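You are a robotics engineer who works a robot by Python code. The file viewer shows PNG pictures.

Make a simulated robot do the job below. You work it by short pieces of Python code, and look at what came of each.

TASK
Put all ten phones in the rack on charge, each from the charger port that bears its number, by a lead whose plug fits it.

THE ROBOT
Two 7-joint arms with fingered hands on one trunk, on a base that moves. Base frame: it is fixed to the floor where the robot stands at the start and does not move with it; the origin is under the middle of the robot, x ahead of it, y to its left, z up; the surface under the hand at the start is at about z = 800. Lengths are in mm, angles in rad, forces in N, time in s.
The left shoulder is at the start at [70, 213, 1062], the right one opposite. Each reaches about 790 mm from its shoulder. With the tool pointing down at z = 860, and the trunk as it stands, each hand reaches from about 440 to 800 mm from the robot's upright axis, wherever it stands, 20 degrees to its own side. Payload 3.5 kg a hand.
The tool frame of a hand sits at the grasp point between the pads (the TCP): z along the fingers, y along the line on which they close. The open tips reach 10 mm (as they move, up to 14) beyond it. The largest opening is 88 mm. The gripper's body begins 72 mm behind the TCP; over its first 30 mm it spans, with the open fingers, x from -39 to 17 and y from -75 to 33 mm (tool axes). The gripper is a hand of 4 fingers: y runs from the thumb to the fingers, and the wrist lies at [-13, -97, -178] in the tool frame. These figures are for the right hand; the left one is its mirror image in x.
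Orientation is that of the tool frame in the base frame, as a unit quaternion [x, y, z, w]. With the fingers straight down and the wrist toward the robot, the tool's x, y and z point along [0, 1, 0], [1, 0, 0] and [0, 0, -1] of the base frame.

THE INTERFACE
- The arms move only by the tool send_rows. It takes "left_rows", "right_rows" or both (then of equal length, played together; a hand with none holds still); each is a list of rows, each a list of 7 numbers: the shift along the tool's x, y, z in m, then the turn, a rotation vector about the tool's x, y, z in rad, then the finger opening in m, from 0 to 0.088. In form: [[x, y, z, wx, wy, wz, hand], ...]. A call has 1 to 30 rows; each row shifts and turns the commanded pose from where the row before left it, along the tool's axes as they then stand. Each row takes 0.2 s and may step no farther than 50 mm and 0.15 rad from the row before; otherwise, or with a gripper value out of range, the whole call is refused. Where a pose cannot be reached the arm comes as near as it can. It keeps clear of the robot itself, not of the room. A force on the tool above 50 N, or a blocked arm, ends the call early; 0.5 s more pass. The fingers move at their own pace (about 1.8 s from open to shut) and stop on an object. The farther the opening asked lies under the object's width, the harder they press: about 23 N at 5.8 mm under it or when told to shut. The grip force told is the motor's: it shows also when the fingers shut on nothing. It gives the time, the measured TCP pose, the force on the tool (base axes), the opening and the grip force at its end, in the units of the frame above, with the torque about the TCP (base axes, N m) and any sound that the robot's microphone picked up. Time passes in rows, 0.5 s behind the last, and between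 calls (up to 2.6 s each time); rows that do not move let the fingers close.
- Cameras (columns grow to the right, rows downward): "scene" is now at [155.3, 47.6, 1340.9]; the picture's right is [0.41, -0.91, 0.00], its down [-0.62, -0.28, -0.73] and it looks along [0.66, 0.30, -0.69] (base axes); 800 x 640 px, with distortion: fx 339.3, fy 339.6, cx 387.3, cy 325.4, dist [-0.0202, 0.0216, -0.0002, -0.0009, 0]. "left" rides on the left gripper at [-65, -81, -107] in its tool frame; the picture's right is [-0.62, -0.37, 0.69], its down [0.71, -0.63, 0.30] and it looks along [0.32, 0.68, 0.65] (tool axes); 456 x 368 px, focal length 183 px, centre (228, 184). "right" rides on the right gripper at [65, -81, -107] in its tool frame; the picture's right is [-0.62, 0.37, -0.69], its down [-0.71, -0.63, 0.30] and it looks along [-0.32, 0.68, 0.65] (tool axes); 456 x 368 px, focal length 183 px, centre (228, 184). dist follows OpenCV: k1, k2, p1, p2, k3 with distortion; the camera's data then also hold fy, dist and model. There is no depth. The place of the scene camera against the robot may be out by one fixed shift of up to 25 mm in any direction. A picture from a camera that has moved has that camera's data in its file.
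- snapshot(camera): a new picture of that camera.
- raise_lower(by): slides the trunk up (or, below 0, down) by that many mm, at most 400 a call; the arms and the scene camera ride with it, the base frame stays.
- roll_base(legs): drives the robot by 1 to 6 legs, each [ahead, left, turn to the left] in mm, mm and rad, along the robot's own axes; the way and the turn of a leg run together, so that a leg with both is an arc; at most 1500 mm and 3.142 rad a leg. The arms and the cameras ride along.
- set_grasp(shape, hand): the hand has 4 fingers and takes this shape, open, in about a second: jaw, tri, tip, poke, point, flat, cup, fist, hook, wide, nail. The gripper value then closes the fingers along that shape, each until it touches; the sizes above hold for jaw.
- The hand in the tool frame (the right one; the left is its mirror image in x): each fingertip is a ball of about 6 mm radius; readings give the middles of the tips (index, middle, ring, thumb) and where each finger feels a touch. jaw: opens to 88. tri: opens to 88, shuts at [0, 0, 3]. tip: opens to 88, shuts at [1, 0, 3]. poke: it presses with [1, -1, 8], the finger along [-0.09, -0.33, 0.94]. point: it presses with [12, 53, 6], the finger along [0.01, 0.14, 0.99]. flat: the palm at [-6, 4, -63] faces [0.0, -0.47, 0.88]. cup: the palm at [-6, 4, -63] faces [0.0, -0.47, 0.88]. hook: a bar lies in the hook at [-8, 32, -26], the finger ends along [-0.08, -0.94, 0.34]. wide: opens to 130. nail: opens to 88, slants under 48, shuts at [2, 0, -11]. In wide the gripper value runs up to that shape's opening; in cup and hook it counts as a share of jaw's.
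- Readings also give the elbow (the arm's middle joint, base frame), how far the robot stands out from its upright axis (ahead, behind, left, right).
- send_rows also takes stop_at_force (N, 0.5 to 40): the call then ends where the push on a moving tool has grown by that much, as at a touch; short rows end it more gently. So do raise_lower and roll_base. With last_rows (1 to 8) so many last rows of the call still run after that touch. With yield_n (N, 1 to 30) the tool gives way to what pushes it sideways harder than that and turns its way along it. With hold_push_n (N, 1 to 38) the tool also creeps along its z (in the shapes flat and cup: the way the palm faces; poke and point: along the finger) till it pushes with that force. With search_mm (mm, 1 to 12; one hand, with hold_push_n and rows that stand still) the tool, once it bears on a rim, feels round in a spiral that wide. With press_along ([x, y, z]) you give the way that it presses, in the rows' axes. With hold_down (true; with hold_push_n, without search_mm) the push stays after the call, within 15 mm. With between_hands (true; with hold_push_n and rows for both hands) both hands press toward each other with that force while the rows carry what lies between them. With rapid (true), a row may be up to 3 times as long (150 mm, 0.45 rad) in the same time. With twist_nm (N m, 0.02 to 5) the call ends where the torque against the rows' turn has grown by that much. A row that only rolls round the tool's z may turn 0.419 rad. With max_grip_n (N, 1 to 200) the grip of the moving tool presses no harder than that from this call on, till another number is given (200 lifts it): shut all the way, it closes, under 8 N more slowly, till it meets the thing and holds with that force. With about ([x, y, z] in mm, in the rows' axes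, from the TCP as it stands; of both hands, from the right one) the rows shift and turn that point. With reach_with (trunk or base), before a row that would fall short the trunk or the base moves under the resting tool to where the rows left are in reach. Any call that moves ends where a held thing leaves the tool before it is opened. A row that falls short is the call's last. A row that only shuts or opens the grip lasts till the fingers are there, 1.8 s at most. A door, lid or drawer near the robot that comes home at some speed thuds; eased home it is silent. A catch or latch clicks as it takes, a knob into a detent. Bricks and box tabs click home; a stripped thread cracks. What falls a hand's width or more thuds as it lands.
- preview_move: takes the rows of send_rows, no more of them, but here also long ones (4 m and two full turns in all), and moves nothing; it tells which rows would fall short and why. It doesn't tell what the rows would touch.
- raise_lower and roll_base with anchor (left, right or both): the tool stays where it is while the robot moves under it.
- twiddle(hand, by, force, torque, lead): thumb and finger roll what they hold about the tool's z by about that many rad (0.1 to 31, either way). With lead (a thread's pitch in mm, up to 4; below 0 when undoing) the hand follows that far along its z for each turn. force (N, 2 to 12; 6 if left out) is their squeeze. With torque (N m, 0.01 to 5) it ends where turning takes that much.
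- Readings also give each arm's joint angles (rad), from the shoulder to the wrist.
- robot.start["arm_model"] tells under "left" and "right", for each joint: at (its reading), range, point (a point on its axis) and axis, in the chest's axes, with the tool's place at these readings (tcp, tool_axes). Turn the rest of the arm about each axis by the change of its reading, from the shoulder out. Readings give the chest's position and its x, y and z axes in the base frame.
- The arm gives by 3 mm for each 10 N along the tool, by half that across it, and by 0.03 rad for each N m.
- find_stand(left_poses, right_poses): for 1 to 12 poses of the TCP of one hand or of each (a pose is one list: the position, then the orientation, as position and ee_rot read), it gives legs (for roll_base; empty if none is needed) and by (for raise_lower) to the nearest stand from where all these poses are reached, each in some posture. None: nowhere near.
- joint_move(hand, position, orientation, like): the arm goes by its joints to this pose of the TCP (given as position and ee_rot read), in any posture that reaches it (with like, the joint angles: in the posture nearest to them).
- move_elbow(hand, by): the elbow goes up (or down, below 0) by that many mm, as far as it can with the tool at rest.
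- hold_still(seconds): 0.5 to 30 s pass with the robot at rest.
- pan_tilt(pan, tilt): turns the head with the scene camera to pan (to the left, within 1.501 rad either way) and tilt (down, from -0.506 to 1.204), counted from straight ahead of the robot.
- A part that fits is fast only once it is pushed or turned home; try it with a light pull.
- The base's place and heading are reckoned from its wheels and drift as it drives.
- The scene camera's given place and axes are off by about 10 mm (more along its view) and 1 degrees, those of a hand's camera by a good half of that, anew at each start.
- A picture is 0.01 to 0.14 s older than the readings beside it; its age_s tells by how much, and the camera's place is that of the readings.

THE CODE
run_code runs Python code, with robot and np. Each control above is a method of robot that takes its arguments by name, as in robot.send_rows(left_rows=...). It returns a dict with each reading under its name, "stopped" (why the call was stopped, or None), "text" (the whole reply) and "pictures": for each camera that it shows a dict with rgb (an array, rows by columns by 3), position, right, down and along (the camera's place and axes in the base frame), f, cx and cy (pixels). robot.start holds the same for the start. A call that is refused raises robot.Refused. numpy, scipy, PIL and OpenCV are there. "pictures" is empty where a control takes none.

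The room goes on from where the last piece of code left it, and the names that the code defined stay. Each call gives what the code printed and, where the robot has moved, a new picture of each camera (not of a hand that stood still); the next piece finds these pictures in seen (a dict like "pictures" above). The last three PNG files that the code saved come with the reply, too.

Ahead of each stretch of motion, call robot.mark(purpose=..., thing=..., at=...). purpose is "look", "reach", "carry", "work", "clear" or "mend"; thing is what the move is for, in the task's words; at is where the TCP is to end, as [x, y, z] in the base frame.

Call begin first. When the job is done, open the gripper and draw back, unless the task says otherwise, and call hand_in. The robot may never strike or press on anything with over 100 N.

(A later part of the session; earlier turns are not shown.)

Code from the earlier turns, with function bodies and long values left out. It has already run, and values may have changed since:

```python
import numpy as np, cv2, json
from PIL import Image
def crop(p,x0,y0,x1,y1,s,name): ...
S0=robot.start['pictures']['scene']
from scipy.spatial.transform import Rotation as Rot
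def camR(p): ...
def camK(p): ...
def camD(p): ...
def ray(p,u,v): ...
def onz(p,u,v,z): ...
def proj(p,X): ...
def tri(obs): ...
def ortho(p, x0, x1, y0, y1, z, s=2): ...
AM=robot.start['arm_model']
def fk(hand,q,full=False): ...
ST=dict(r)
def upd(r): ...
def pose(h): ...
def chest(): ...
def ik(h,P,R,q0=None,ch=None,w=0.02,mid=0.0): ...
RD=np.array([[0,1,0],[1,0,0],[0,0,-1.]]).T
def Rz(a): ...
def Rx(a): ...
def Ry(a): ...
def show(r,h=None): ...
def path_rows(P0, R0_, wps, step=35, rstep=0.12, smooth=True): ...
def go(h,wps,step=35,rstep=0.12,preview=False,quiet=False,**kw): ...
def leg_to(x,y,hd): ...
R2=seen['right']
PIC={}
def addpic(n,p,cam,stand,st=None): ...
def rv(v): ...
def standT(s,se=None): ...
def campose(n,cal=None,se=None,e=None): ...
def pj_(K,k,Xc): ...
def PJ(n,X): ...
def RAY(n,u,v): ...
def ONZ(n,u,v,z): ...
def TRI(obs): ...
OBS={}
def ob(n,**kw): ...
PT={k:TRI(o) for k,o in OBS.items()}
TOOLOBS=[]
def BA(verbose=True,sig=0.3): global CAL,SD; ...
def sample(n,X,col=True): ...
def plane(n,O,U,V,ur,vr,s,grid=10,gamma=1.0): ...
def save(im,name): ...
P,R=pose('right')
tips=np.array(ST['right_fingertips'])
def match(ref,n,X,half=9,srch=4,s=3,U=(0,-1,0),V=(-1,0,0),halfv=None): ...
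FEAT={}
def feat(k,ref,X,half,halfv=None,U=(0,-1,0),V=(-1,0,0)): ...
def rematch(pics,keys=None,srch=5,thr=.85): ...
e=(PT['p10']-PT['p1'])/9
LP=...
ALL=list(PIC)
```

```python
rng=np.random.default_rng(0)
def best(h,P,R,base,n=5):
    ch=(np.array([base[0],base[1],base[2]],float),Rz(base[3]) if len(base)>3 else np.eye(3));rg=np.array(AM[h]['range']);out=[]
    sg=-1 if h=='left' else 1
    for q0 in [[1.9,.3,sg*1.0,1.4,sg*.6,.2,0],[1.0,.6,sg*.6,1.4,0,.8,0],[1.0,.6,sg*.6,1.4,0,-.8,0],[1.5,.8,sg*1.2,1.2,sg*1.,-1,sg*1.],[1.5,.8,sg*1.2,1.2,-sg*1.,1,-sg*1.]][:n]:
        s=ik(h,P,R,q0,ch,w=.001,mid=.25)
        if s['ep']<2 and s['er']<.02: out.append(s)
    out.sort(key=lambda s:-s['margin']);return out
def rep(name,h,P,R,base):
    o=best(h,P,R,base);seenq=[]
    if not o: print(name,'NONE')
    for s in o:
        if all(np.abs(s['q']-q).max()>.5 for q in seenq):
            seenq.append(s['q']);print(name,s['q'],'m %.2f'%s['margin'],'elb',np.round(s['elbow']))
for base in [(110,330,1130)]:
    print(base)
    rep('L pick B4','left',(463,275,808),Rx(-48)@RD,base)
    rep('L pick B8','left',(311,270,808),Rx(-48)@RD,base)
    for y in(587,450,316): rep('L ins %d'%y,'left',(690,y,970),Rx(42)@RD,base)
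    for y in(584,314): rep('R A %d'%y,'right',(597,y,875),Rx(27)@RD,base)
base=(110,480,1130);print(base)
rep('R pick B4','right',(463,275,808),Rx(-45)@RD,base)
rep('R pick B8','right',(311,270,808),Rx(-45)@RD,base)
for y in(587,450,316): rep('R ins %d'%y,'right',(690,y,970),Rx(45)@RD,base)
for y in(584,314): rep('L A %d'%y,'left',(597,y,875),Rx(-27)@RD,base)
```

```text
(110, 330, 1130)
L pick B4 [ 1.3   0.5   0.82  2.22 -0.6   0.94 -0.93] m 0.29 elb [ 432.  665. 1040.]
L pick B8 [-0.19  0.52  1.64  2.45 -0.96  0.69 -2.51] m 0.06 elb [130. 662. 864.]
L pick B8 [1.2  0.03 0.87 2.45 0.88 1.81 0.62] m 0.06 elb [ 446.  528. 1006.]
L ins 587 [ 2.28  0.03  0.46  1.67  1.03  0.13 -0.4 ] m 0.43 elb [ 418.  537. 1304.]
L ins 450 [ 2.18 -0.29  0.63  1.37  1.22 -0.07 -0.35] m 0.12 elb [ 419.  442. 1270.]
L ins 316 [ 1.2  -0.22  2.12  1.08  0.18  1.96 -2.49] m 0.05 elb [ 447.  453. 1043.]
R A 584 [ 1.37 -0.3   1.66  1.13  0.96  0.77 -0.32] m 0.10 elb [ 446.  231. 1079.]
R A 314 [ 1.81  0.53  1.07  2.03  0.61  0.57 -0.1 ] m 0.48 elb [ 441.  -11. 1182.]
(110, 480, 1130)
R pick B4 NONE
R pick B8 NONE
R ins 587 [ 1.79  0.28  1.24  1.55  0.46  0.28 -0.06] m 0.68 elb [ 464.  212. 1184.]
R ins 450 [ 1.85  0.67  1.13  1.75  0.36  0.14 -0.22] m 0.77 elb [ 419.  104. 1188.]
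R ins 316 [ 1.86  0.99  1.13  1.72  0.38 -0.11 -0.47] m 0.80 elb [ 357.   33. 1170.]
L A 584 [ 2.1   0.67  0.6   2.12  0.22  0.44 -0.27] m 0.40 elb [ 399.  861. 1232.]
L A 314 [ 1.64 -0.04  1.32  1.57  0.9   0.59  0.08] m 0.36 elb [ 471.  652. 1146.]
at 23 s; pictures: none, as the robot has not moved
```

```python
def RA(th):   # right hand at the charger, leaning toward the robot by th
    return Ry(-th)@Rz(90)@RD
print(RA(42))
for base in [(40,480,1130),(40,480,1210),(-60,520,1210)]:
    print(base)
    for nm,P in dict(A2=(507,619,808),A5=(430,616,808),A6=(361,578,808),A8=(303,614,808)).items(): rep('R pick '+nm,'right',P,Rx(47)@RD,base)
    for y in(584,314): rep('R A %d'%y,'right',(597,y,875),RA(43),base)
    for y in(587,316): rep('L ins %d'%y,'left',(690,y,970),Rx(-27)@RD,base)
    rep('R hold','right',(450,500,1200),Rx(10)@RD,base)
    rep('L catch','left',(450,500,850),Rx(-27)@RD,base)
```

```text
[[-0.74  0.    0.67]
 [ 0.    1.    0.  ]
 [-0.67  0.   -0.74]]
(40, 480, 1130)
R pick A2 [ 1.29  0.28  1.22  1.73  0.1   0.73 -0.45] m 0.68 elb [ 385.  212. 1039.]
R pick A5 [ 1.18  0.32  1.2   1.97 -0.05  0.97 -0.63] m 0.54 elb [ 371.  199. 1011.]
R pick A6 [ 1.03  0.4   1.02  2.2  -0.72  1.08 -1.25] m 0.31 elb [342. 174. 973.]
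R pick A8 [ 0.18  0.24  1.56  2.19 -1.04  0.95 -2.35] m 0.32 elb [161. 224. 841.]
R pick A8 [ 1.43 -0.12  0.93  2.21  0.61  1.45  0.5 ] m 0.28 elb [ 393.  324. 1073.]
R A 584 [ 1.77  0.11  0.99  1.59  0.23  0.37 -2.01] m 0.52 elb [ 401.  256. 1175.]
R A 584 [ 0.7  -0.02  2.53  1.52  0.85  0.91  3.  ] m 0.00 elb [317. 288. 921.]
R A 314 [ 2.15  0.35 -0.02  1.83 -0.68  0.12 -2.11] m 0.68 elb [ 355.  165. 1259.]
L ins 587 [ 2.    0.51  0.93  1.38  0.47 -0.12 -0.36] m 0.91 elb [ 360.  814. 1227.]
L ins 316 [ 1.8  -0.3   1.11  0.65  0.71 -0.15 -0.22] m 0.11 elb [ 378.  581. 1181.]
R hold [ 2.77  0.21  1.28  1.79  1.13 -0.48  0.18] m 0.19 elb [ 221.  232. 1402.]
L catch [1.76 0.55 1.02 2.29 0.65 0.83 0.01] m 0.23 elb [ 371.  824. 1166.]
(40, 480, 1210)
R pick A2 [ 1.05  0.23  1.22  1.5  -0.12  0.62 -0.71] m 0.64 elb [ 357.  224. 1056.]
R pick A5 [ 0.94  0.29  1.17  1.73 -0.33  0.8  -0.94] m 0.69 elb [ 336.  206. 1030.]
R pick A6 [ 0.77  0.42  1.11  1.95 -0.7   0.84 -1.34] m 0.56 elb [ 295.  171. 1001.]
R pick A8 [ 0.38  0.32  1.32  1.94 -0.88  0.8  -1.83] m 0.58 elb [208. 201. 939.]
R A 584 [ 1.6   0.05  0.87  1.45  0.06  0.4  -2.11] m 0.45 elb [ 404.  273. 1200.]
R A 584 [0.65 0.07 2.33 1.41 0.55 0.72 2.86] m 0.14 elb [302. 267. 986.]
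R A 314 [ 1.89  0.33  0.    1.67 -0.76  0.19 -2.17] m 0.71 elb [ 382.  169. 1270.]
L ins 587 [ 1.82  0.5   0.9   1.35  0.35 -0.03 -0.41] m 0.90 elb [ 374.  812. 1262.]
L ins 316 [ 1.58 -0.3   1.21  0.56  0.66  0.01 -0.4 ] m 0.10 elb [ 382.  579. 1205.]
R hold [ 2.64  0.22  1.29  2.01  1.09 -0.26  0.36] m 0.33 elb [ 255.  228. 1464.]
L catch [ 1.59  0.49  0.8   2.13  0.16  0.9  -0.36] m 0.39 elb [ 378.  812. 1197.]
(-60, 520, 1210)
R pick A2 [ 1.14  0.2   1.21  1.15 -0.02  0.27 -0.58] m 0.60 elb [ 272.  274. 1080.]
R pick A5 [ 1.13  0.32  1.13  1.51 -0.14  0.52 -0.64] m 0.72 elb [ 264.  238. 1078.]
R pick A6 [ 1.16  0.45  0.94  1.8  -0.38  0.67 -0.77] m 0.72 elb [ 254.  199. 1084.]
R pick A8 [ 1.    0.38  0.99  1.88 -0.54  0.83 -1.  ] m 0.63 elb [ 237.  218. 1044.]
R A 584 [ 1.55 -0.01  0.75  0.98 -0.05  0.01 -2.06] m 0.39 elb [ 302.  328. 1182.]
R A 584 [0.95 0.04 2.27 0.89 0.6  0.36 2.87] m 0.13 elb [ 260.  316. 1054.]
R A 314 [ 1.68  0.35  0.08  1.06 -0.74 -0.13 -1.9 ] m 0.72 elb [ 288.  208. 1213.]
R A 314 [ 0.98  0.65  2.19  1.05  0.78 -0.11  2.96] m 0.04 elb [ 224.  147. 1084.]
L ins 587 [ 1.52 -0.04  0.46  0.23  0.   -0.63  0.02] m 0.19 elb [ 300.  707. 1170.]
L ins 316 NONE
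R hold [ 2.52  0.26  1.1   1.73  1.   -0.24  0.02] m 0.45 elb [ 188.  255. 1440.]
L catch [ 1.53  0.36  0.99  1.72  0.34  0.62 -0.32] m 0.76 elb [ 292.  812. 1185.]
at 23 s; pictures: none, as the robot has not moved
```

```python
from scipy.spatial.transform import Slerp
CUR=1
def W2O(P,R=None):
    Rs,ts=standT(CUR);P=Rs.T@(np.array(P,float)-ts);return P if R is None else (P,Rs.T@R)
def wpose(h):
    Rs,ts=standT(CUR);P,R=pose(h);return Rs@P+ts,Rs@R
WID={'left':87.6,'right':32}
def dense(h,wps,step,rstep,rnd):
    P0,R0_=wpose(h);Ps=[P0]+[np.array(w[0],float) for w in wps];Rs=[R0_]+[w[1] for w in wps];Ws=[WID[h]]+[w[2] for w in wps]
    c=[0]
    for i in range(len(wps)):
        st=wps[i][3] if len(wps[i])>3 else step
        c.append(c[-1]+max(np.linalg.norm(Ps[i+1]-Ps[i])/st,np.linalg.norm(Rot.from_matrix(Rs[i].T@Rs[i+1]).as_rotvec())/rstep,1e-3))
    c=np.array(c);Ps=np.array(Ps);sl=Slerp(c,Rot.from_matrix(np.array(Rs)))
    def at(s):
        h_=min(rnd,s,c[-1]-s);ss=np.clip(s+np.linspace(-h_,h_,7),0,c[-1])
        return np.array([np.interp(ss,c,Ps[:,k]).mean() for k in range(3)]),sl(ss).mean().as_matrix(),float(np.interp(s,c,Ws))
    return c[-1],at
def plan(spec,step=42,rstep=0.13,rnd=0.8,nmin=1):
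    D={h:dense(h,w,step,rstep,rnd) for h,w in spec.items()};n=max(nmin,int(np.ceil(max(d[0] for d in D.values())-1e-6)))
    if n>=5: v=np.r_[.45,np.ones(n-1),.55]
    else: v=np.ones(n)
    s=np.cumsum(v)/v.sum();out={}
    for h,(L,at) in D.items():
        Pc,Rc=wpose(h);rows=[]
        for k in s:
            Pn,Rn,w=at(min(k*L,L));rows.append([float(x) for x in [*(Rc.T@(Pn-Pc)/1000),*Rot.from_matrix(Rc.T@Rn).as_rotvec(),np.clip(w,0,88)/1000]]);Pc,Rc=Pn,Rn
        out[h+'_rows']=rows
    return out
def pv(spec,**k):
    rows=plan(spec,**k);r=robot.preview_move(**{a:b[:30] for a,b in rows.items()});print(len(list(rows.values())[0]),'rows:',[l for l in r['text'].split('\n') if 'fingertips' not in l])
def mv(spec,step=42,rstep=0.13,rnd=0.8,nmin=1,quiet=False,still=0,**kw):
    rows=plan(spec,step,rstep,rnd,nmin)
    for a in rows: rows[a]+=[[0,0,0,0,0,0,rows[a][-1][6]]]*still
    n=len(list(rows.values())[0])
    for i in range(0,n,30):
        r=upd(robot.send_rows(**{a:b[i:i+30] for a,b in rows.items()},**kw))
        if r['stopped']: break
    for h in spec:
        WID[h]=spec[h][-1][2]
        if not quiet: show(r,h);print('   err',wpose(h)[0]-spec[h][-1][0],np.degrees(Rot.from_matrix(wpose(h)[1]@spec[h][-1][1].T).as_rotvec()))
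    return r
CNT={'scene':10,'left':10,'right':10}
def snap(*cams):
    out=[]
    for c in cams:
        rr=robot.snapshot(camera=c);CNT[c]+=1;n=c[0].upper()+str(CNT[c]);upd({k:v for k,v in rr.items() if k not in('text','stopped')})
        addpic(n,rr['pictures'][c],c,CUR,dict(ST));out.append(n)
    print('snap',out);return out
YAW=1.37;TZ=799.
BALL={'right':np.array([0.2,0,3.]),'left':np.array([-0.2,0,3.])}
RP=Rz(YAW)@Rx(46)@RD
G=np.array([361,577.5,TZ+6.3]);Ppick=G-RP@BALL['right']
spec={'right':[((480,520,930),Rz(0)@Rx(35)@RD,28),(Ppick+[0,0,45],RP,26)],'left':[((450,760,980),Rx(-27)@RD,30)]}
pv(spec)
robot.mark(purpose="reach",thing="charger plug of a black lead",at=list(Ppick))
r=upd(robot.set_grasp(shape='tip',hand='left'));WID['left']=85.6
r=mv(spec);names=snap('scene','right','left')
```

```text
9 rows: ['every row is in reach']
right [361.9, 574.0, 852.7] [0.643, 0.659, 0.273, -0.279] F [-1.0, 0.3, -1.1] T [0.01, 0.03, -0.04] w 25.8 g 0.0 q [1.504, -0.087, 0.707, 1.883, -0.188, 0.997, -0.145] elb [345.8, 237.4, 1172.5]
t 27.2 stopped None ["left joints allow a turn about the tool's z of: [1.571, -4.538]", "right joints allow a turn about the tool's z of: [4.363, -2.793]"]
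   err [ 0.85 -1.2   0.46] [-0.05 -0.06  0.01]
left [449.9, 760.3, 983.1] [0.688, 0.687, -0.165, 0.165] F [-0.3, -0.4, 0.1] T [-0.01, 0.01, 0.01] w 29.7 g 0.0 q [2.3, 0.387, -0.867, 2.009, -1.152, 0.052, -0.417] elb [302.8, 754.2, 1376.9]
t 27.2 stopped None ["left joints allow a turn about the tool's z of: [1.571, -4.538]", "right joints allow a turn about the tool's z of: [4.363, -2.793]"]
   err [-0.1  0.3  3.1] [ 0.01 -0.02 -0.08]
snap ['S11', 'R11', 'L11']
at 27 s; pictures: scene, right, left
```

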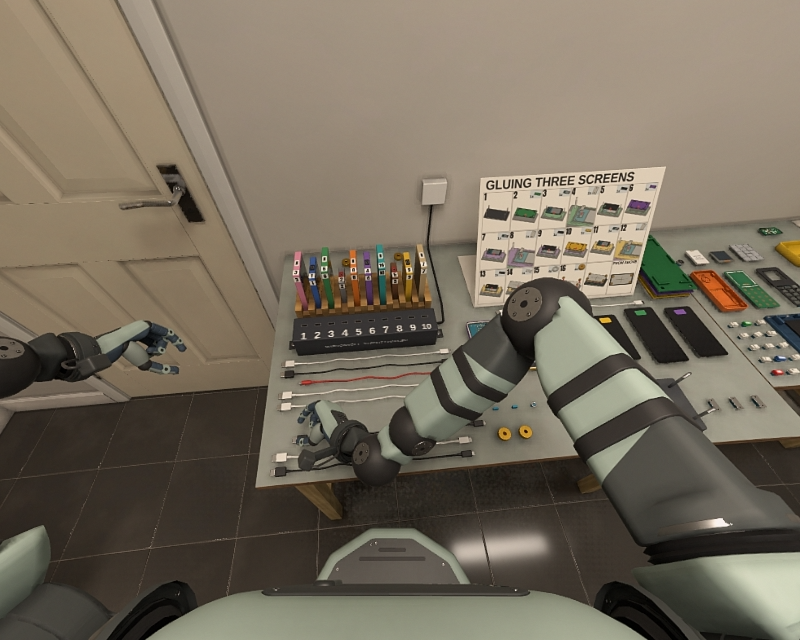

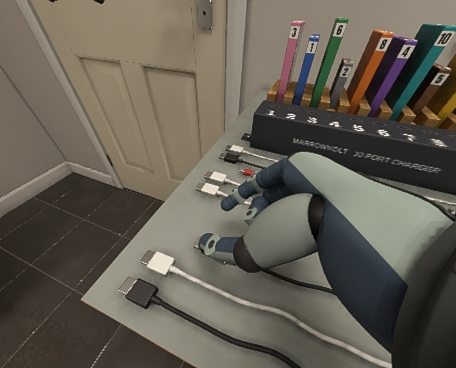

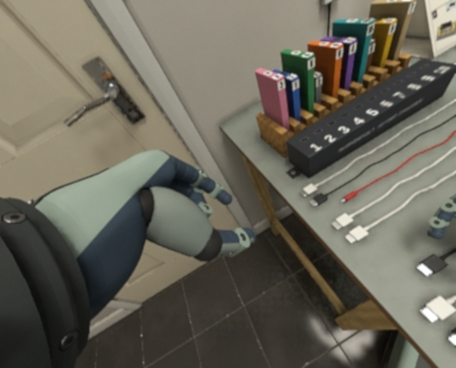

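```python
rematch(names,srch=6,thr=.8);BA()
save(plane('R11',(0,0,806),(0,1,0),(1,0,0),(660,540),(400,280),8,grid=10,gamma=.7),'a.png')
save(plane('L11',(0,0,806),(0,1,0),(1,0,0),(660,540),(400,280),8,grid=10,gamma=.7),'b.png')
crop(PIC['R11']['p'],100,160,290,320,7,'c.png')
for k in PT:
    if k[0] in 'AB' : print(k,PT[k],list(OBS[k]))
print(ST['right_fingertips'],ST['left_fingertips'])
```

```text
scene [-3.56  1.6  -5.7  18.25 -7.72  5.57] sd [1.73 4.08 3.89 2.2  2.6  2.19]
left [-0.96  1.39 -6.51 -1.55  4.05  6.9 ] sd [1.74 2.23 2.48 2.94 2.19 2.05]
right [ 2.17  0.19  0.8  -0.98 -0.37  6.99] sd [1.55 2.18 2.29 2.63 2.11 2.13]
sshift [-9.76 -0.7  -7.41] stands {0: array([-23.47,  -2.52,  -4.74]), 1: array([0., 0., 0.])} extra []
{'L0': (23, 0.13), 'L1': (25, 0.15), 'L11': (15, 0.05), 'L2': (11, 0.09), 'R0': (5, 0.06), 'R1': (3, 0.16), 'R11': (13, 0.09), 'R2': (19, 0.07), 'S0': (32, 0.06), 'S11': (27, 0.08), 'S4': (37, 0.09), 'S5': (15, 0.1), 'S7': (36, 0.07)}
A1 [530.6  622.41 805.3 ] ['S7', 'S0', 'S4', 'L1', 'L2', 'S11', 'R11', 'L11']
B1 [536.73 271.15 805.62] ['S7', 'S0', 'S4', 'L0', 'L1', 'S11']
A2 [504.92 621.43 802.39] ['S7', 'S4', 'L2', 'S11', 'R11', 'L11']
B2 [513.32 271.21 801.81] ['S7', 'S0', 'S4', 'L0', 'L1']
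A3 [488.61 231.1  803.38] ['S7', 'S0', 'S4', 'L0']
B3 [481.39 582.46 803.45] ['S7', 'S0', 'S4', 'L2', 'S11', 'L11']
A4 [453.3  620.28 805.74] ['S7', 'S0', 'S4', 'L1', 'L2', 'S11', 'R11', 'L11']
B4 [460.54 270.14 805.32] ['S7', 'S0', 'S4', 'L0', 'L1']
A5 [427.46 619.61 805.94] ['S7', 'S0', 'S4', 'L1', 'L2', 'S11', 'R11', 'L11']
B5 [435.33 269.   805.29] ['S7', 'S0', 'S4', 'L0', 'L1']
A6 [358.47 582.06 802.73] ['S7', 'S4', 'L0', 'L1']
B6 [365.1  231.4  801.59] ['S7', 'S0', 'S4', 'L1']
A7 [326.   618.12 805.2 ] ['S7', 'S0', 'S4', 'L0', 'L1', 'S11', 'R11']
B7 [333.42 267.19 805.44] ['S7', 'S0', 'S4', 'S11']
A8 [300.72 618.05 801.05] ['S7', 'L0', 'L1', 'S11', 'R11']
B8 [308.09 266.6  802.3 ] ['S7', 'S0', 'S4', 'S11']
[[0.7, 19.2, 3.4], [-6.6, -2.9, -39.7], [-21.0, -6.3, -45.3], [-0.4, -19.2, 3.1]] [[-0.2, 21.9, 3.0], [6.6, -3.3, -39.0], [21.6, -6.1, -46.3], [-0.4, -20.5, 2.4]]
at 27 s; pictures: a.png, b.png, c.png
```

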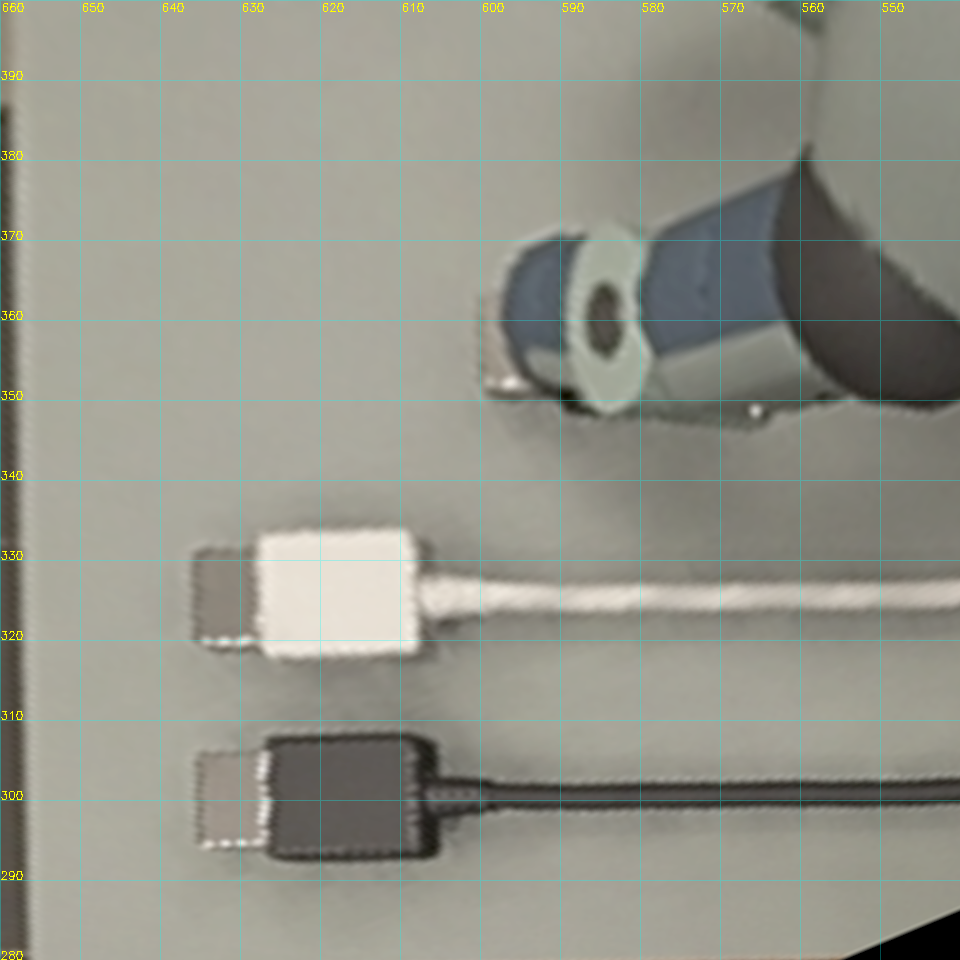

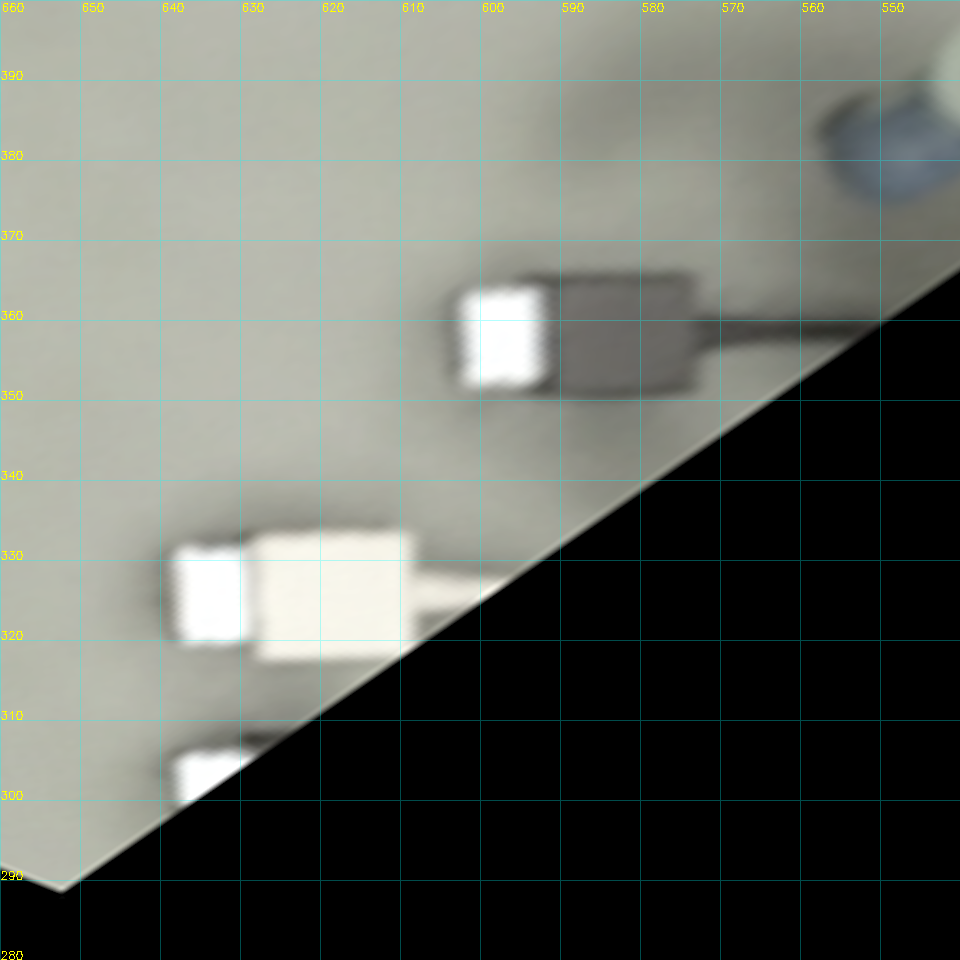

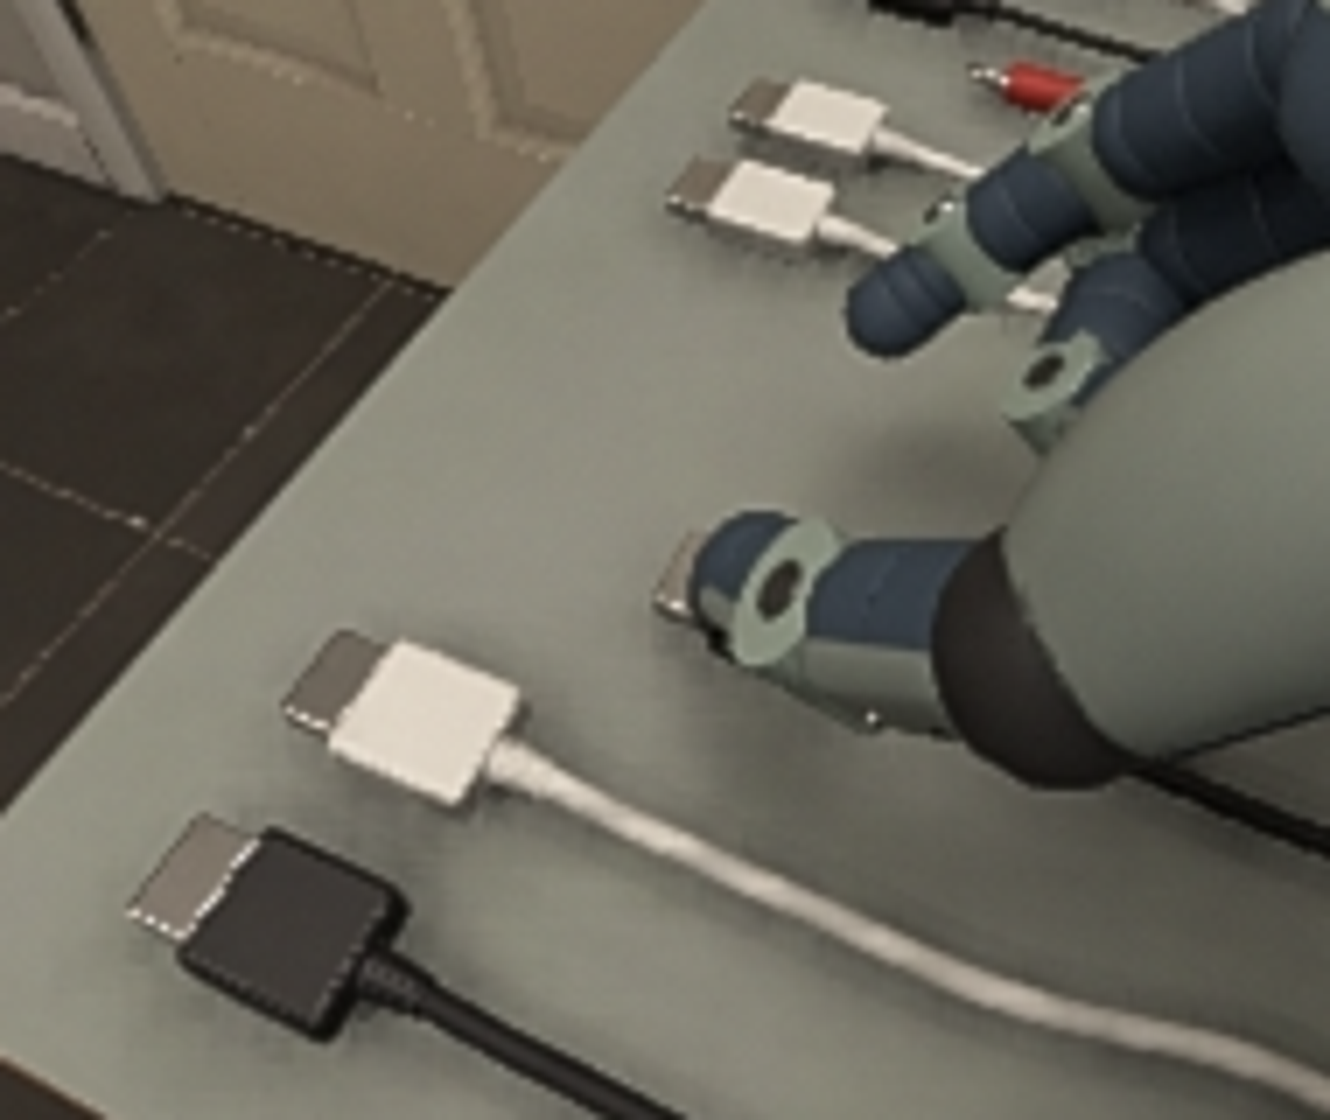

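```python
def tipsw(h,st=None):
    P,R=wpose(h);return P+np.array(ST[h+'_fingertips'])@R.T
print(PJ('R11',tipsw('right')))
G=np.array([358.2,577.3,805.]);Ppick=G-RP@BALL['right']
r=mv({'right':[(Ppick+[0,0,7],RP,24)]},step=20)
r=mv({'right':[(Ppick+[0,0,-4],RP,24)]},step=1.5,stop_at_force=2.5)
print(tipsw('right'));print(r['text']);names=snap('right','left')
```

```text
[[227.88 201.07]
 [268.33 216.04]
 [286.87 232.97]
 [209.95 238.65]]
right [360.1, 576.6, 815.1] [0.643, 0.659, 0.273, -0.279] F [0.4, -0.3, 0.8] T [0.01, 0.0, -0.03] w 23.8 g 0.1 q [1.412, -0.143, 0.613, 1.765, -0.311, 0.976, -0.199] elb [337.1, 249.4, 1141.2]
t 28.2 stopped None ["right joints allow a turn about the tool's z of: [2.443, -0.698]"]
   err [1.85 1.6  1.16] [-0.05 -0.06  0.01]
right [357.3, 576.0, 810.5] [0.643, 0.659, 0.273, -0.279] F [-0.2, -0.1, 1.4] T [0.03, 0.0, 0.0] w 23.4 g 0.0 q [1.403, -0.148, 0.595, 1.752, -0.33, 0.974, -0.202] elb [336.5, 252.3, 1141.0]
t 30.0 stopped stopped in row 6 (right hand): the force on the tool changed by as much as was asked; the commanded pose now lies on the row's line, as far along as the tool got ['right_touch: [-, -, -, [-3.6, -20.1, 9.6]]', "right joints allow a turn about the tool's z of: [2.443, -0.524]", "stopped in row 6 (right hand): the force on the tool changed by as much as was asked; the commanded pose now lies on the row's line, as far along as the tool got"]
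   err [-0.95  1.    7.56] [-0.05 -0.06  0.01]
[[376.14 578.74 809.14]
 [355.18 542.82 833.36]
 [352.83 528.57 827.18]
 [338.95 577.86 808.12]]
t: 30.0
left_position: [449.9, 760.7, 982.7]
left_ee_rot: [0.688, 0.687, -0.165, 0.165]
left_contact_force: [-0.3, -0.5, -0.4]
left_wrist_torque: [-0.03, 0.05, 0.01]
left_width: 29.7
left_grip_force: 0.1
left_shape: tip
left_fingertips: [[-0.2, 21.9, 3.0], [6.6, -3.3, -39.0], [21.6, -6.1, -46.3], [-0.4, -20.5, 2.4]]
left_joint angles: [2.288, 0.38, -0.873, 2.004, -1.166, 0.056, -0.414]
left_elbow: [301.9, 753.5, 1371.8]
right_position: [357.3, 576.0, 810.5]
right_ee_rot: [0.643, 0.659, 0.273, -0.279]
right_contact_force: [-0.2, -0.1, 1.4]
right_wrist_torque: [0.03, 0.0, 0.0]
right_width: 23.4
right_grip_force: 0.0
right_shape: tip
right_fingertips: [[0.6, 18.9, 2.6], [-6.6, -2.9, -39.7], [-20.9, -5.6, -45.6], [-0.1, -18.3, 3.3]]
right_touch: [-, -, -, [-3.6, -20.1, 9.6]]
right_joint angles: [1.403, -0.148, 0.595, 1.752, -0.33, 0.974, -0.202]
right_elbow: [336.5, 252.3, 1141.0]
right joints allow a turn about the tool's z of: [2.443, -0.524]
trunk travel left (down, up): [-776.0, 64.0]
robot x, y, heading: [-0.9, 427.1, -0.068]
stands out: [470.0, 265.0, 533.0, 271.0]
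chest position: [0.7, 431.8, 1213.0]
chest axes: [[0.9975, -0.0703, -0.0028], [0.0703, 0.9975, -0.0016], [0.003, 0.0014, 1.0]]
head pan, tilt: [0.0, 0.951]
stopped in row 6 (right hand): the force on the tool changed by as much as was asked; the commanded pose now lies on the row's line, as far along as the tool got
snap ['R12', 'L12']
at 30 s; pictures: scene, right
```

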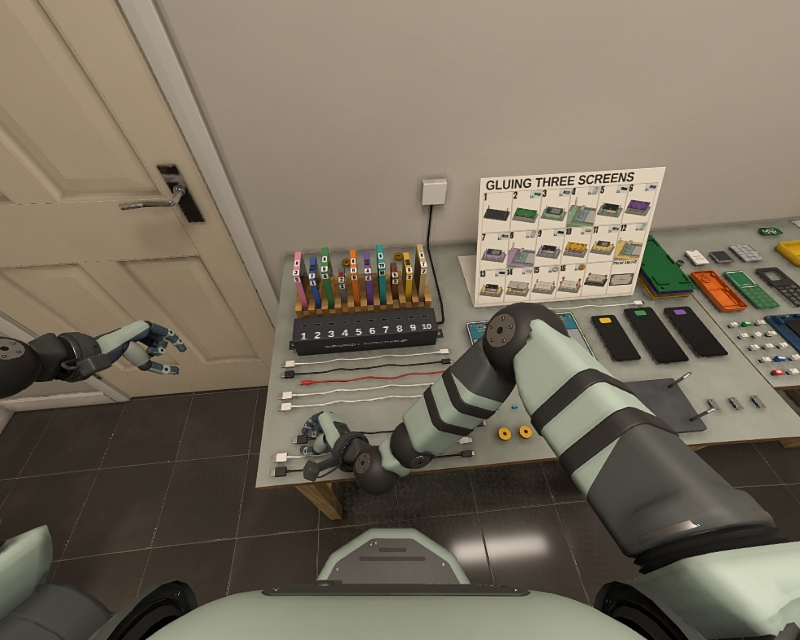

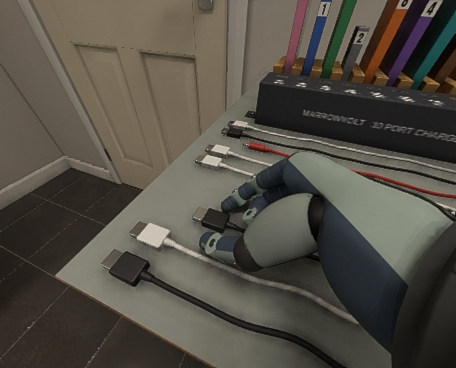

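```python
rematch(['R12','L12'],srch=4,thr=.8);BA()
for n in PIC: print(n,PIC[n]['e'])
def overlay(n,box,s,pts=(),circ=(),lines=(),gamma=.7):
    x0,y0,x1,y1=[int(v) for v in box]
    im=np.array(Image.fromarray(PIC[n]['p']['rgb']).crop((x0,y0,x1,y1)).resize((int((x1-x0)*s),int((y1-y0)*s)),Image.BICUBIC))
    im=(255*(im/255.)**gamma).astype(np.uint8).copy();f=lambda X:tuple(int(round(v)) for v in (PJ(n,X)-[x0,y0])*s*16)
    for X in pts: cv2.circle(im,f(X),40,(255,0,0),-1,cv2.LINE_AA,4)
    R,t=campose(n)
    for X,rad in circ:
        d=X-t;d/=np.linalg.norm(d);a=np.cross(d,[0,0,1]);a/=np.linalg.norm(a);b=np.cross(d,a)
        for k in np.arange(0,6.28,.3): cv2.circle(im,f(X+rad*(np.cos(k)*a+np.sin(k)*b)),16,(255,255,0),-1,cv2.LINE_AA,4)
    for a,b in lines: cv2.line(im,f(a),f(b),(0,255,0),1,cv2.LINE_AA,4)
    return im
T=tipsw('right')
save(overlay('R12',(120,170,280,290),8,circ=[(T[0],6),(T[3],7)]),'a.png')
print(PT['A7'],PT['A5'],PT['A4'],PT['d1'])
```

```text
scene [-3.97  1.53 -6.14 19.04 -7.75  4.59] sd [1.71 4.06 3.87 2.13 2.48 2.1 ]
left [-0.6   1.38 -5.42 -1.52  4.24  6.21] sd [1.63 2.15 2.4  2.78 2.05 1.91]
right [ 2.    0.23  1.88 -0.04 -0.62  6.38] sd [1.48 2.1  2.24 2.33 1.94 2.  ]
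sshift [-8.91 -0.99 -9.27] stands {0: array([-22.78,  -2.8 ,  -4.12]), 1: array([0., 0., 0.])} extra []
{'L0': (23, 0.12), 'L1': (25, 0.13), 'L11': (15, 0.04), 'L12': (14, 0.06), 'L2': (11, 0.09), 'R0': (5, 0.06), 'R1': (3, 0.16), 'R11': (13, 0.1), 'R12': (12, 0.11), 'R2': (19, 0.07), 'S0': (32, 0.07), 'S11': (27, 0.08), 'S4': (37, 0.1), 'S5': (15, 0.1), 'S7': (36, 0.08)}
S0 [-0.08  0.03 -0.09 -0.06 -0.22  0.29]
S1 [-0.03  0.01 -0.03 -0.16 -0.36  0.04]
S4 [-0.09 -0.02 -0.1   0.09 -0.46  0.4 ]
S5 [ 0.04  0.06  0.02 -0.06 -0.38  0.77]
S7 [ 0.02 -0.04  0.15  0.15  0.44 -0.76]
R0 [-0.07  0.06  0.   -0.04 -0.03 -0.46]
R1 [-0.05  0.06  0.13 -0.23  0.09 -0.06]
R2 [ 0.04 -0.25 -0.14  0.46 -0.15  0.41]
L0 [ 0.07 -0.24  0.08  0.68  0.07 -0.73]
L1 [-0.08  0.15 -0.05 -0.51 -0.01  0.33]
L2 [-0.16  0.07  0.15 -0.6  -1.2  -0.11]
S11 [ 0.07 -0.01 -0.    0.22  0.48 -0.62]
R11 [ 0.65  0.32  0.22 -0.6   1.06 -0.11]
L11 [ 0.05  0.02 -0.11  0.28  0.55  0.38]
R12 [-0.55 -0.19 -0.2   0.41 -0.98  0.31]
L12 [ 0.12  0.01 -0.09  0.13  0.64  0.23]
[327.01 617.73 804.12] [428.28 619.33 804.97] [454.16 620.02 804.75] [565.01 583.64 859.33]
at 30 s; pictures: a.png
```

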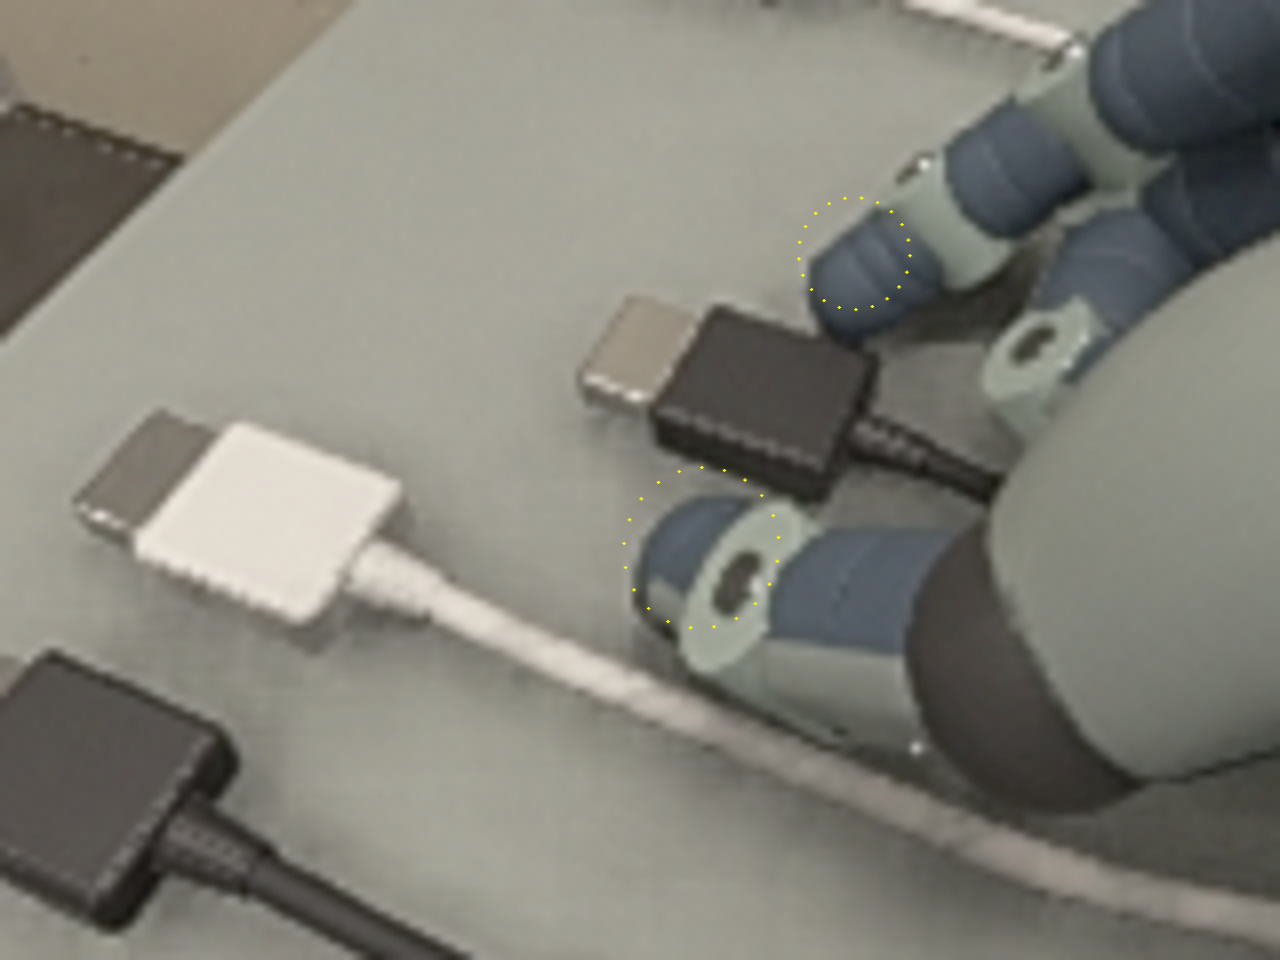

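```python
def tiles(ims,name,cols=None):
    cols=cols or len(ims);h=max(i.shape[0] for i in ims);w=max(i.shape[1] for i in ims);rows=-(-len(ims)//cols)
    o=np.zeros((h*rows,w*cols,3),np.uint8)
    for k,i in enumerate(ims): o[k//cols*h:k//cols*h+i.shape[0],k%cols*w:k%cols*w+i.shape[1]]=i
    save(o,name)
tiles([overlay('R11',(215,190,245,220),20,gamma=.6),overlay('R12',(215,190,245,220),20,gamma=.6),overlay('L11',(210,185,240,215),20,gamma=.6),overlay('L11',(230,220,260,250),20,gamma=.6)],'a.png',2)
```

```text
at 30 s; pictures: a.png
```

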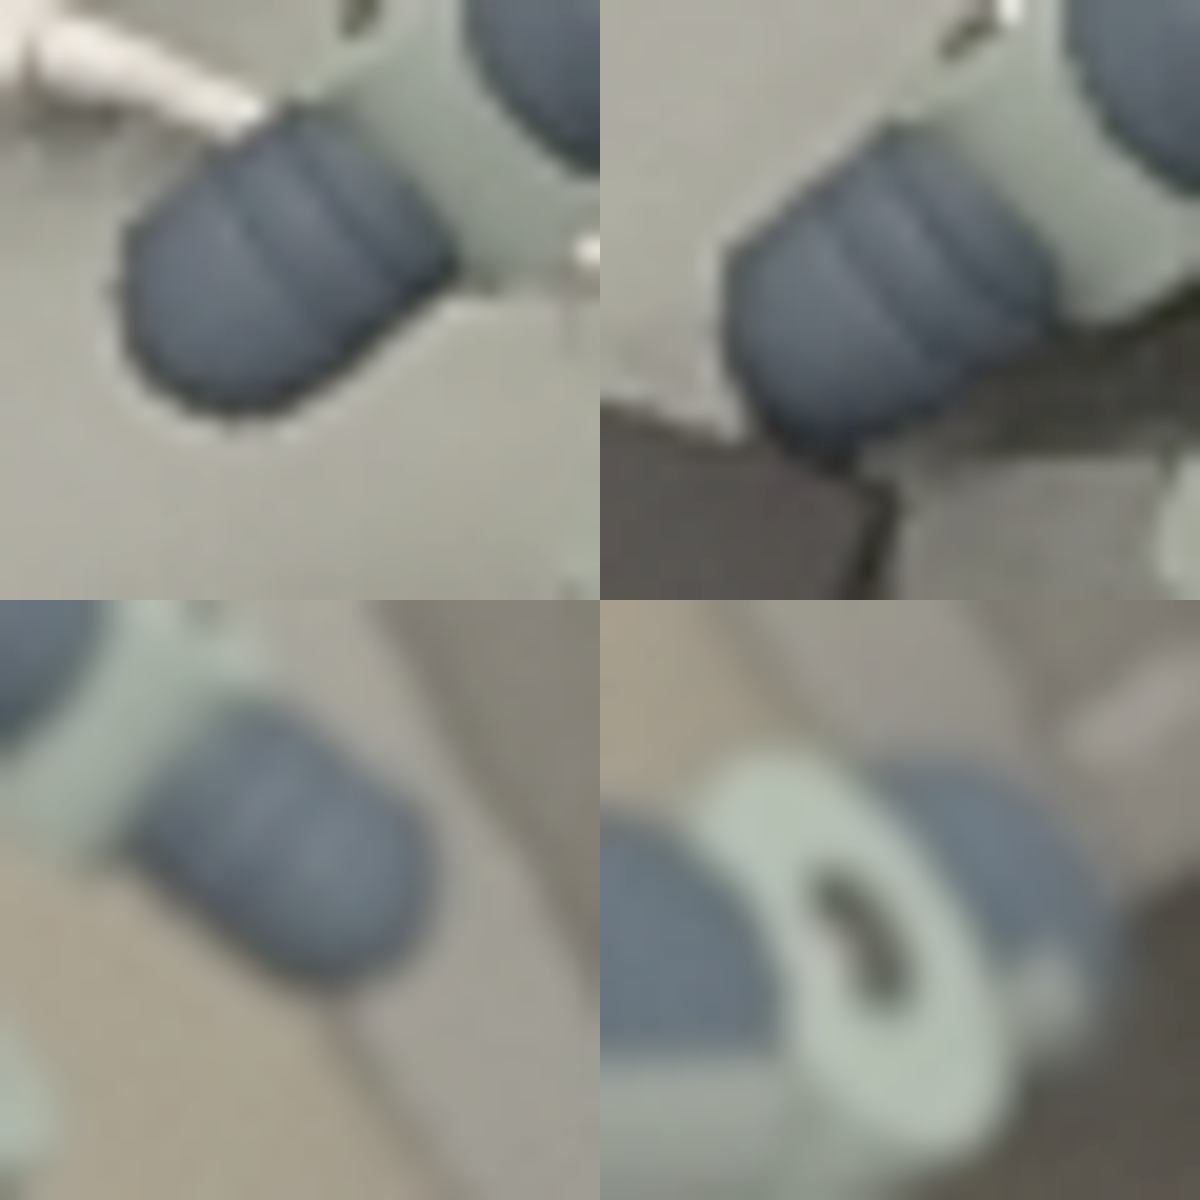

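```python
def tipobs(n,uv,i=0,s=.5):
    P_=PIC[n];h=P_['cam'];st=P_['st'];Pp=np.array(st[h+'_position']);Rr=Rot.from_quat(st[h+'_ee_rot']).as_matrix()
    X=Pp+Rr@np.array(st[h+'_fingertips'][i]);TOOLOBS.append((h,(X-P_['t'])@P_['R'],np.array(uv,float),s))
tipobs('R11',(227.15,204.85));tipobs('R12',(227.15,206.1));tipobs('L11',(225.9,198.75))
import inspect
_c=BA.__code__
BA.__code__=_c.replace(co_consts=tuple(((.7,.7,.7,1.5,1.5,1.5) if c==(.4,.4,.4,1.2,1.2,1.2) else c) for c in _c.co_consts))
print([c for c in BA.__code__.co_consts if isinstance(c,tuple)])
BA()
for k in ['A7','A5','A4','A6','d1','d10','pink','blue']: print(k,PT[k],SD[k])
for n in ['R11','R12','L11','L12']:
    P_=PIC[n];h=P_['cam'];st=P_['st'];Pp=np.array(st[h+'_position']);Rr=Rot.from_quat(st[h+'_ee_rot']).as_matrix();print(n,(P_['t']-Pp)@Rr,(Rr.T@P_['R']).T.ravel(),P_['e'])
```

```text
[(6, 6, 10, 15, 15, 15), (4, 4, 6, 10, 10, 10), (15, 15, 25), (0.7, 0.7, 0.7, 1.5, 1.5, 1.5), (0.6, 0.6, 0.6, 2, 2, 2), ('scene', 'left', 'right'), (18, 19, 20), ('axis',)]
scene [-3.96  2.04 -6.32 19.1  -8.66  4.27] sd [1.72 4.09 3.89 2.16 2.67 2.19]
left [-1.35 -0.83 -3.06 -1.88  3.52  5.83] sd [0.59 0.73 1.96 3.02 2.12 1.98]
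right [ 2.24 -2.9   3.95  0.13 -1.35  6.05] sd [0.43 0.57 1.74 2.68 2.19 2.07]
sshift [ -4.06  -0.06 -10.03] stands {0: array([-22.58,  -1.19,  -4.3 ]), 1: array([0., 0., 0.])} extra [ 2.16  1.05 -2.81 -1.61  0.74 -0.41]
{'L0': (23, 0.12), 'L1': (25, 0.17), 'L11': (15, 0.05), 'L12': (14, 0.07), 'L2': (11, 0.09), 'R0': (5, 0.06), 'R1': (3, 0.2), 'R11': (13, 0.09), 'R12': (12, 0.12), 'R2': (19, 0.07), 'S0': (32, 0.07), 'S11': (27, 0.09), 'S4': (37, 0.09), 'S5': (15, 0.1), 'S7': (36, 0.08)}
A7 [330.5  618.29 805.61] [1.26 0.87 1.88]
A5 [431.42 619.97 806.43] [1.31 0.57 1.62]
A4 [457.19 620.68 806.21] [1.33 0.55 1.62]
A6 [362.77 582.44 802.95] [1.28 0.69 1.84]
d1 [567.68 584.49 860.56] [1.37 0.52 1.55]
d10 [574.22 314.53 860.87] [1.32 0.79 1.73]
pink [688.72 587.1  962.39] [2.1  1.05 1.81]
blue [689.61 557.22 945.87] [4.37 1.69 3.7 ]
R11 [  65.28  -81.83 -104.94] [-0.62  0.37 -0.69 -0.71 -0.63  0.3  -0.33  0.68  0.65] [ 1.21  0.4   0.35 -0.39  0.97 -0.03]
R12 [  63.58  -80.38 -106.4 ] [-0.62  0.37 -0.69 -0.72 -0.63  0.3  -0.33  0.68  0.65] [-0.2  -0.28 -0.17  0.47 -0.49  0.56]
L11 [ -64.28  -82.95 -106.34] [-0.62 -0.37  0.69  0.71 -0.63  0.3   0.33  0.68  0.65] [-0.29  0.04 -0.35  0.57  0.31  0.35]
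L12 [ -64.23  -82.75 -106.47] [-0.62 -0.37  0.69  0.71 -0.63  0.3   0.33  0.68  0.65] [-0.17  0.02 -0.29  0.4   0.4   0.16]
at 30 s; pictures: none, as the robot has not moved
```

```python
COFF={'right':np.array([64.7,-81.3,-106.4]),'left':np.array([-64.7,-81.3,-106.4])}
CROT={}
for h,ns in dict(right=['R11','R12'],left=['L11','L12']).items():
    CROT[h]=Rot.from_matrix([Rot.from_quat(PIC[n]['st'][h+'_ee_rot']).as_matrix().T@PIC[n]['R'] for n in ns]).mean().as_matrix()
    for n in ns:
        st=PIC[n]['st'];Rr=Rot.from_quat(st[h+'_ee_rot']).as_matrix();PIC[n]['t']=.5*(PIC[n]['t']+np.array(st[h+'_position'])+Rr@COFF[h])
TOOLOBS.clear()
def tipobs(n,uv,i=0,s=.5,tip=None):
    h=PIC[n]['cam'];X=np.array(tip if tip is not None else PIC[n]['st'][h+'_fingertips'][i]);TOOLOBS.append((h,(X-COFF[h])@CROT[h],np.array(uv,float),s))
tipobs('R11',(227.15,204.85));tipobs('R12',(227.15,206.1));tipobs('L11',(225.9,198.75))
BA()
for k in ['A7','A5','A4','A6','d1','d10','pink','blue']: print(k,PT[k],SD[k])
_raw=pose
def rawpose(h): return np.array(ST[h+'_position'],float),Rot.from_quat(ST[h+'_ee_rot']).as_matrix()
EST={h:[*rawpose(h),.4] for h in('left','right')}
def pose(h): return EST[h][0].copy(),EST[h][1].copy()
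def fuse(h,P,var=.45):
    k=EST[h][2]/(EST[h][2]+var);EST[h][0]=EST[h][0]+k*(P-EST[h][0]);EST[h][2]*=(1-k)
def reset_est(h): EST[h]=[*rawpose(h),.45]
def mv(spec,step=42,rstep=0.13,rnd=0.8,nmin=1,quiet=False,still=0,**kw):
    rows=plan(spec,step,rstep,rnd,nmin)
    for a in rows: rows[a]+=[[0,0,0,0,0,0,rows[a][-1][6]]]*still
    n=len(list(rows.values())[0])
    for i in range(0,n,30):
        r=upd(robot.send_rows(**{a:b[i:i+30] for a,b in rows.items()},**kw))
        if r['stopped']: break
    for h in spec:
        WID[h]=spec[h][-1][2];Pt,Rt=W2O(spec[h][-1][0],spec[h][-1][1]);Pm,Rm=rawpose(h)
        er=np.degrees(Rot.from_matrix(Rm@Rt.T).as_rotvec());d=np.linalg.norm(Pt-EST[h][0])
        if r['stopped'] or 'hold_push_n' in kw or 'yield_n' in kw or np.linalg.norm(Pm-Pt)>3.5: reset_est(h)
        else: EST[h]=[Pt,Rm,EST[h][2]+(min(d,20)*.01)**2+(.004*d)**2];fuse(h,Pm)
        if not quiet: show(r,h);print('   err',Pm-Pt,er,'est',wpose(h)[0])
    return r
def grip(h,w,n=1,**kw):
    r=upd(robot.send_rows(**{h+'_rows':[[0,0,0,0,0,0,w/1000]]*n},**kw));WID[h]=w;show(r,h);print('   tips',ST[h+'_fingertips']);return r
LASTCAM={}
def snap(*cams):
    out=[]
    for c in cams:
        rr=robot.snapshot(camera=c);CNT[c]+=1;n=c[0].upper()+str(CNT[c]);upd({k:v for k,v in rr.items() if k not in('text','stopped')})
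        addpic(n,rr['pictures'][c],c,CUR,dict(ST));out.append(n)
        if c!='scene':
            Rr=PIC[n]['R']@CROT[c].T;Pc=PIC[n]['t']-Rr@COFF[c]
            if c not in LASTCAM or np.linalg.norm(Pc-LASTCAM[c])>.7: fuse(c,Pc,.6)
            LASTCAM[c]=Pc;EST[c][1]=Rr;PIC[n]['t']=EST[c][0]+Rr@COFF[c]
    for n in out: PIC[n]['hands']={h:wpose(h) for h in('left','right')}
    print('snap',out);return out
T=tipsw('right');save(overlay('R12',(120,170,280,290),6,circ=[(T[0],5.5),(T[3],6.5)]),'a.png')
print(ONZ('R12',120+765/8,170+388/8,808),T)
```

```text
scene [-4.01  1.74 -6.51 19.35 -9.44  3.77] sd [1.72 4.09 3.89 2.16 2.67 2.19]
left [-0.87  0.4  -4.   -1.71  2.61  4.94] sd [0.59 0.74 1.96 3.02 2.12 1.98]
right [ 2.18 -2.72  3.67  0.09 -2.8   5.62] sd [0.43 0.57 1.74 2.69 2.19 2.07]
sshift [ -4.85  -0.42 -10.38] stands {0: array([-21.97,  -1.28,  -4.34]), 1: array([0., 0., 0.])} extra [-0.86  0.81  0.31 -1.46  0.73 -0.13]
{'L0': (23, 0.13), 'L1': (25, 0.16), 'L11': (15, 0.05), 'L12': (14, 0.07), 'L2': (11, 0.09), 'R0': (5, 0.07), 'R1': (3, 0.22), 'R11': (13, 0.08), 'R12': (12, 0.12), 'R2': (19, 0.07), 'S0': (32, 0.06), 'S11': (27, 0.09), 'S4': (37, 0.09), 'S5': (15, 0.1), 'S7': (36, 0.08)}
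A7 [329.89 618.31 805.76] [1.26 0.87 1.88]
A5 [430.84 620.11 806.59] [1.32 0.57 1.63]
A4 [456.6  620.84 806.38] [1.33 0.55 1.62]
A6 [362.2  582.5  803.09] [1.28 0.69 1.84]
d1 [567.1  584.75 860.72] [1.37 0.52 1.56]
d10 [573.94 314.77 860.9 ] [1.32 0.79 1.73]
pink [688.2  587.42 962.52] [2.1  1.06 1.81]
blue [689.19 557.58 945.91] [4.38 1.7  3.71]
[360.89 581.58 808.  ] [[376.14 578.74 809.14]
 [355.18 542.82 833.36]
 [352.83 528.57 827.18]
 [338.95 577.86 808.12]]
at 30 s; pictures: a.png
```

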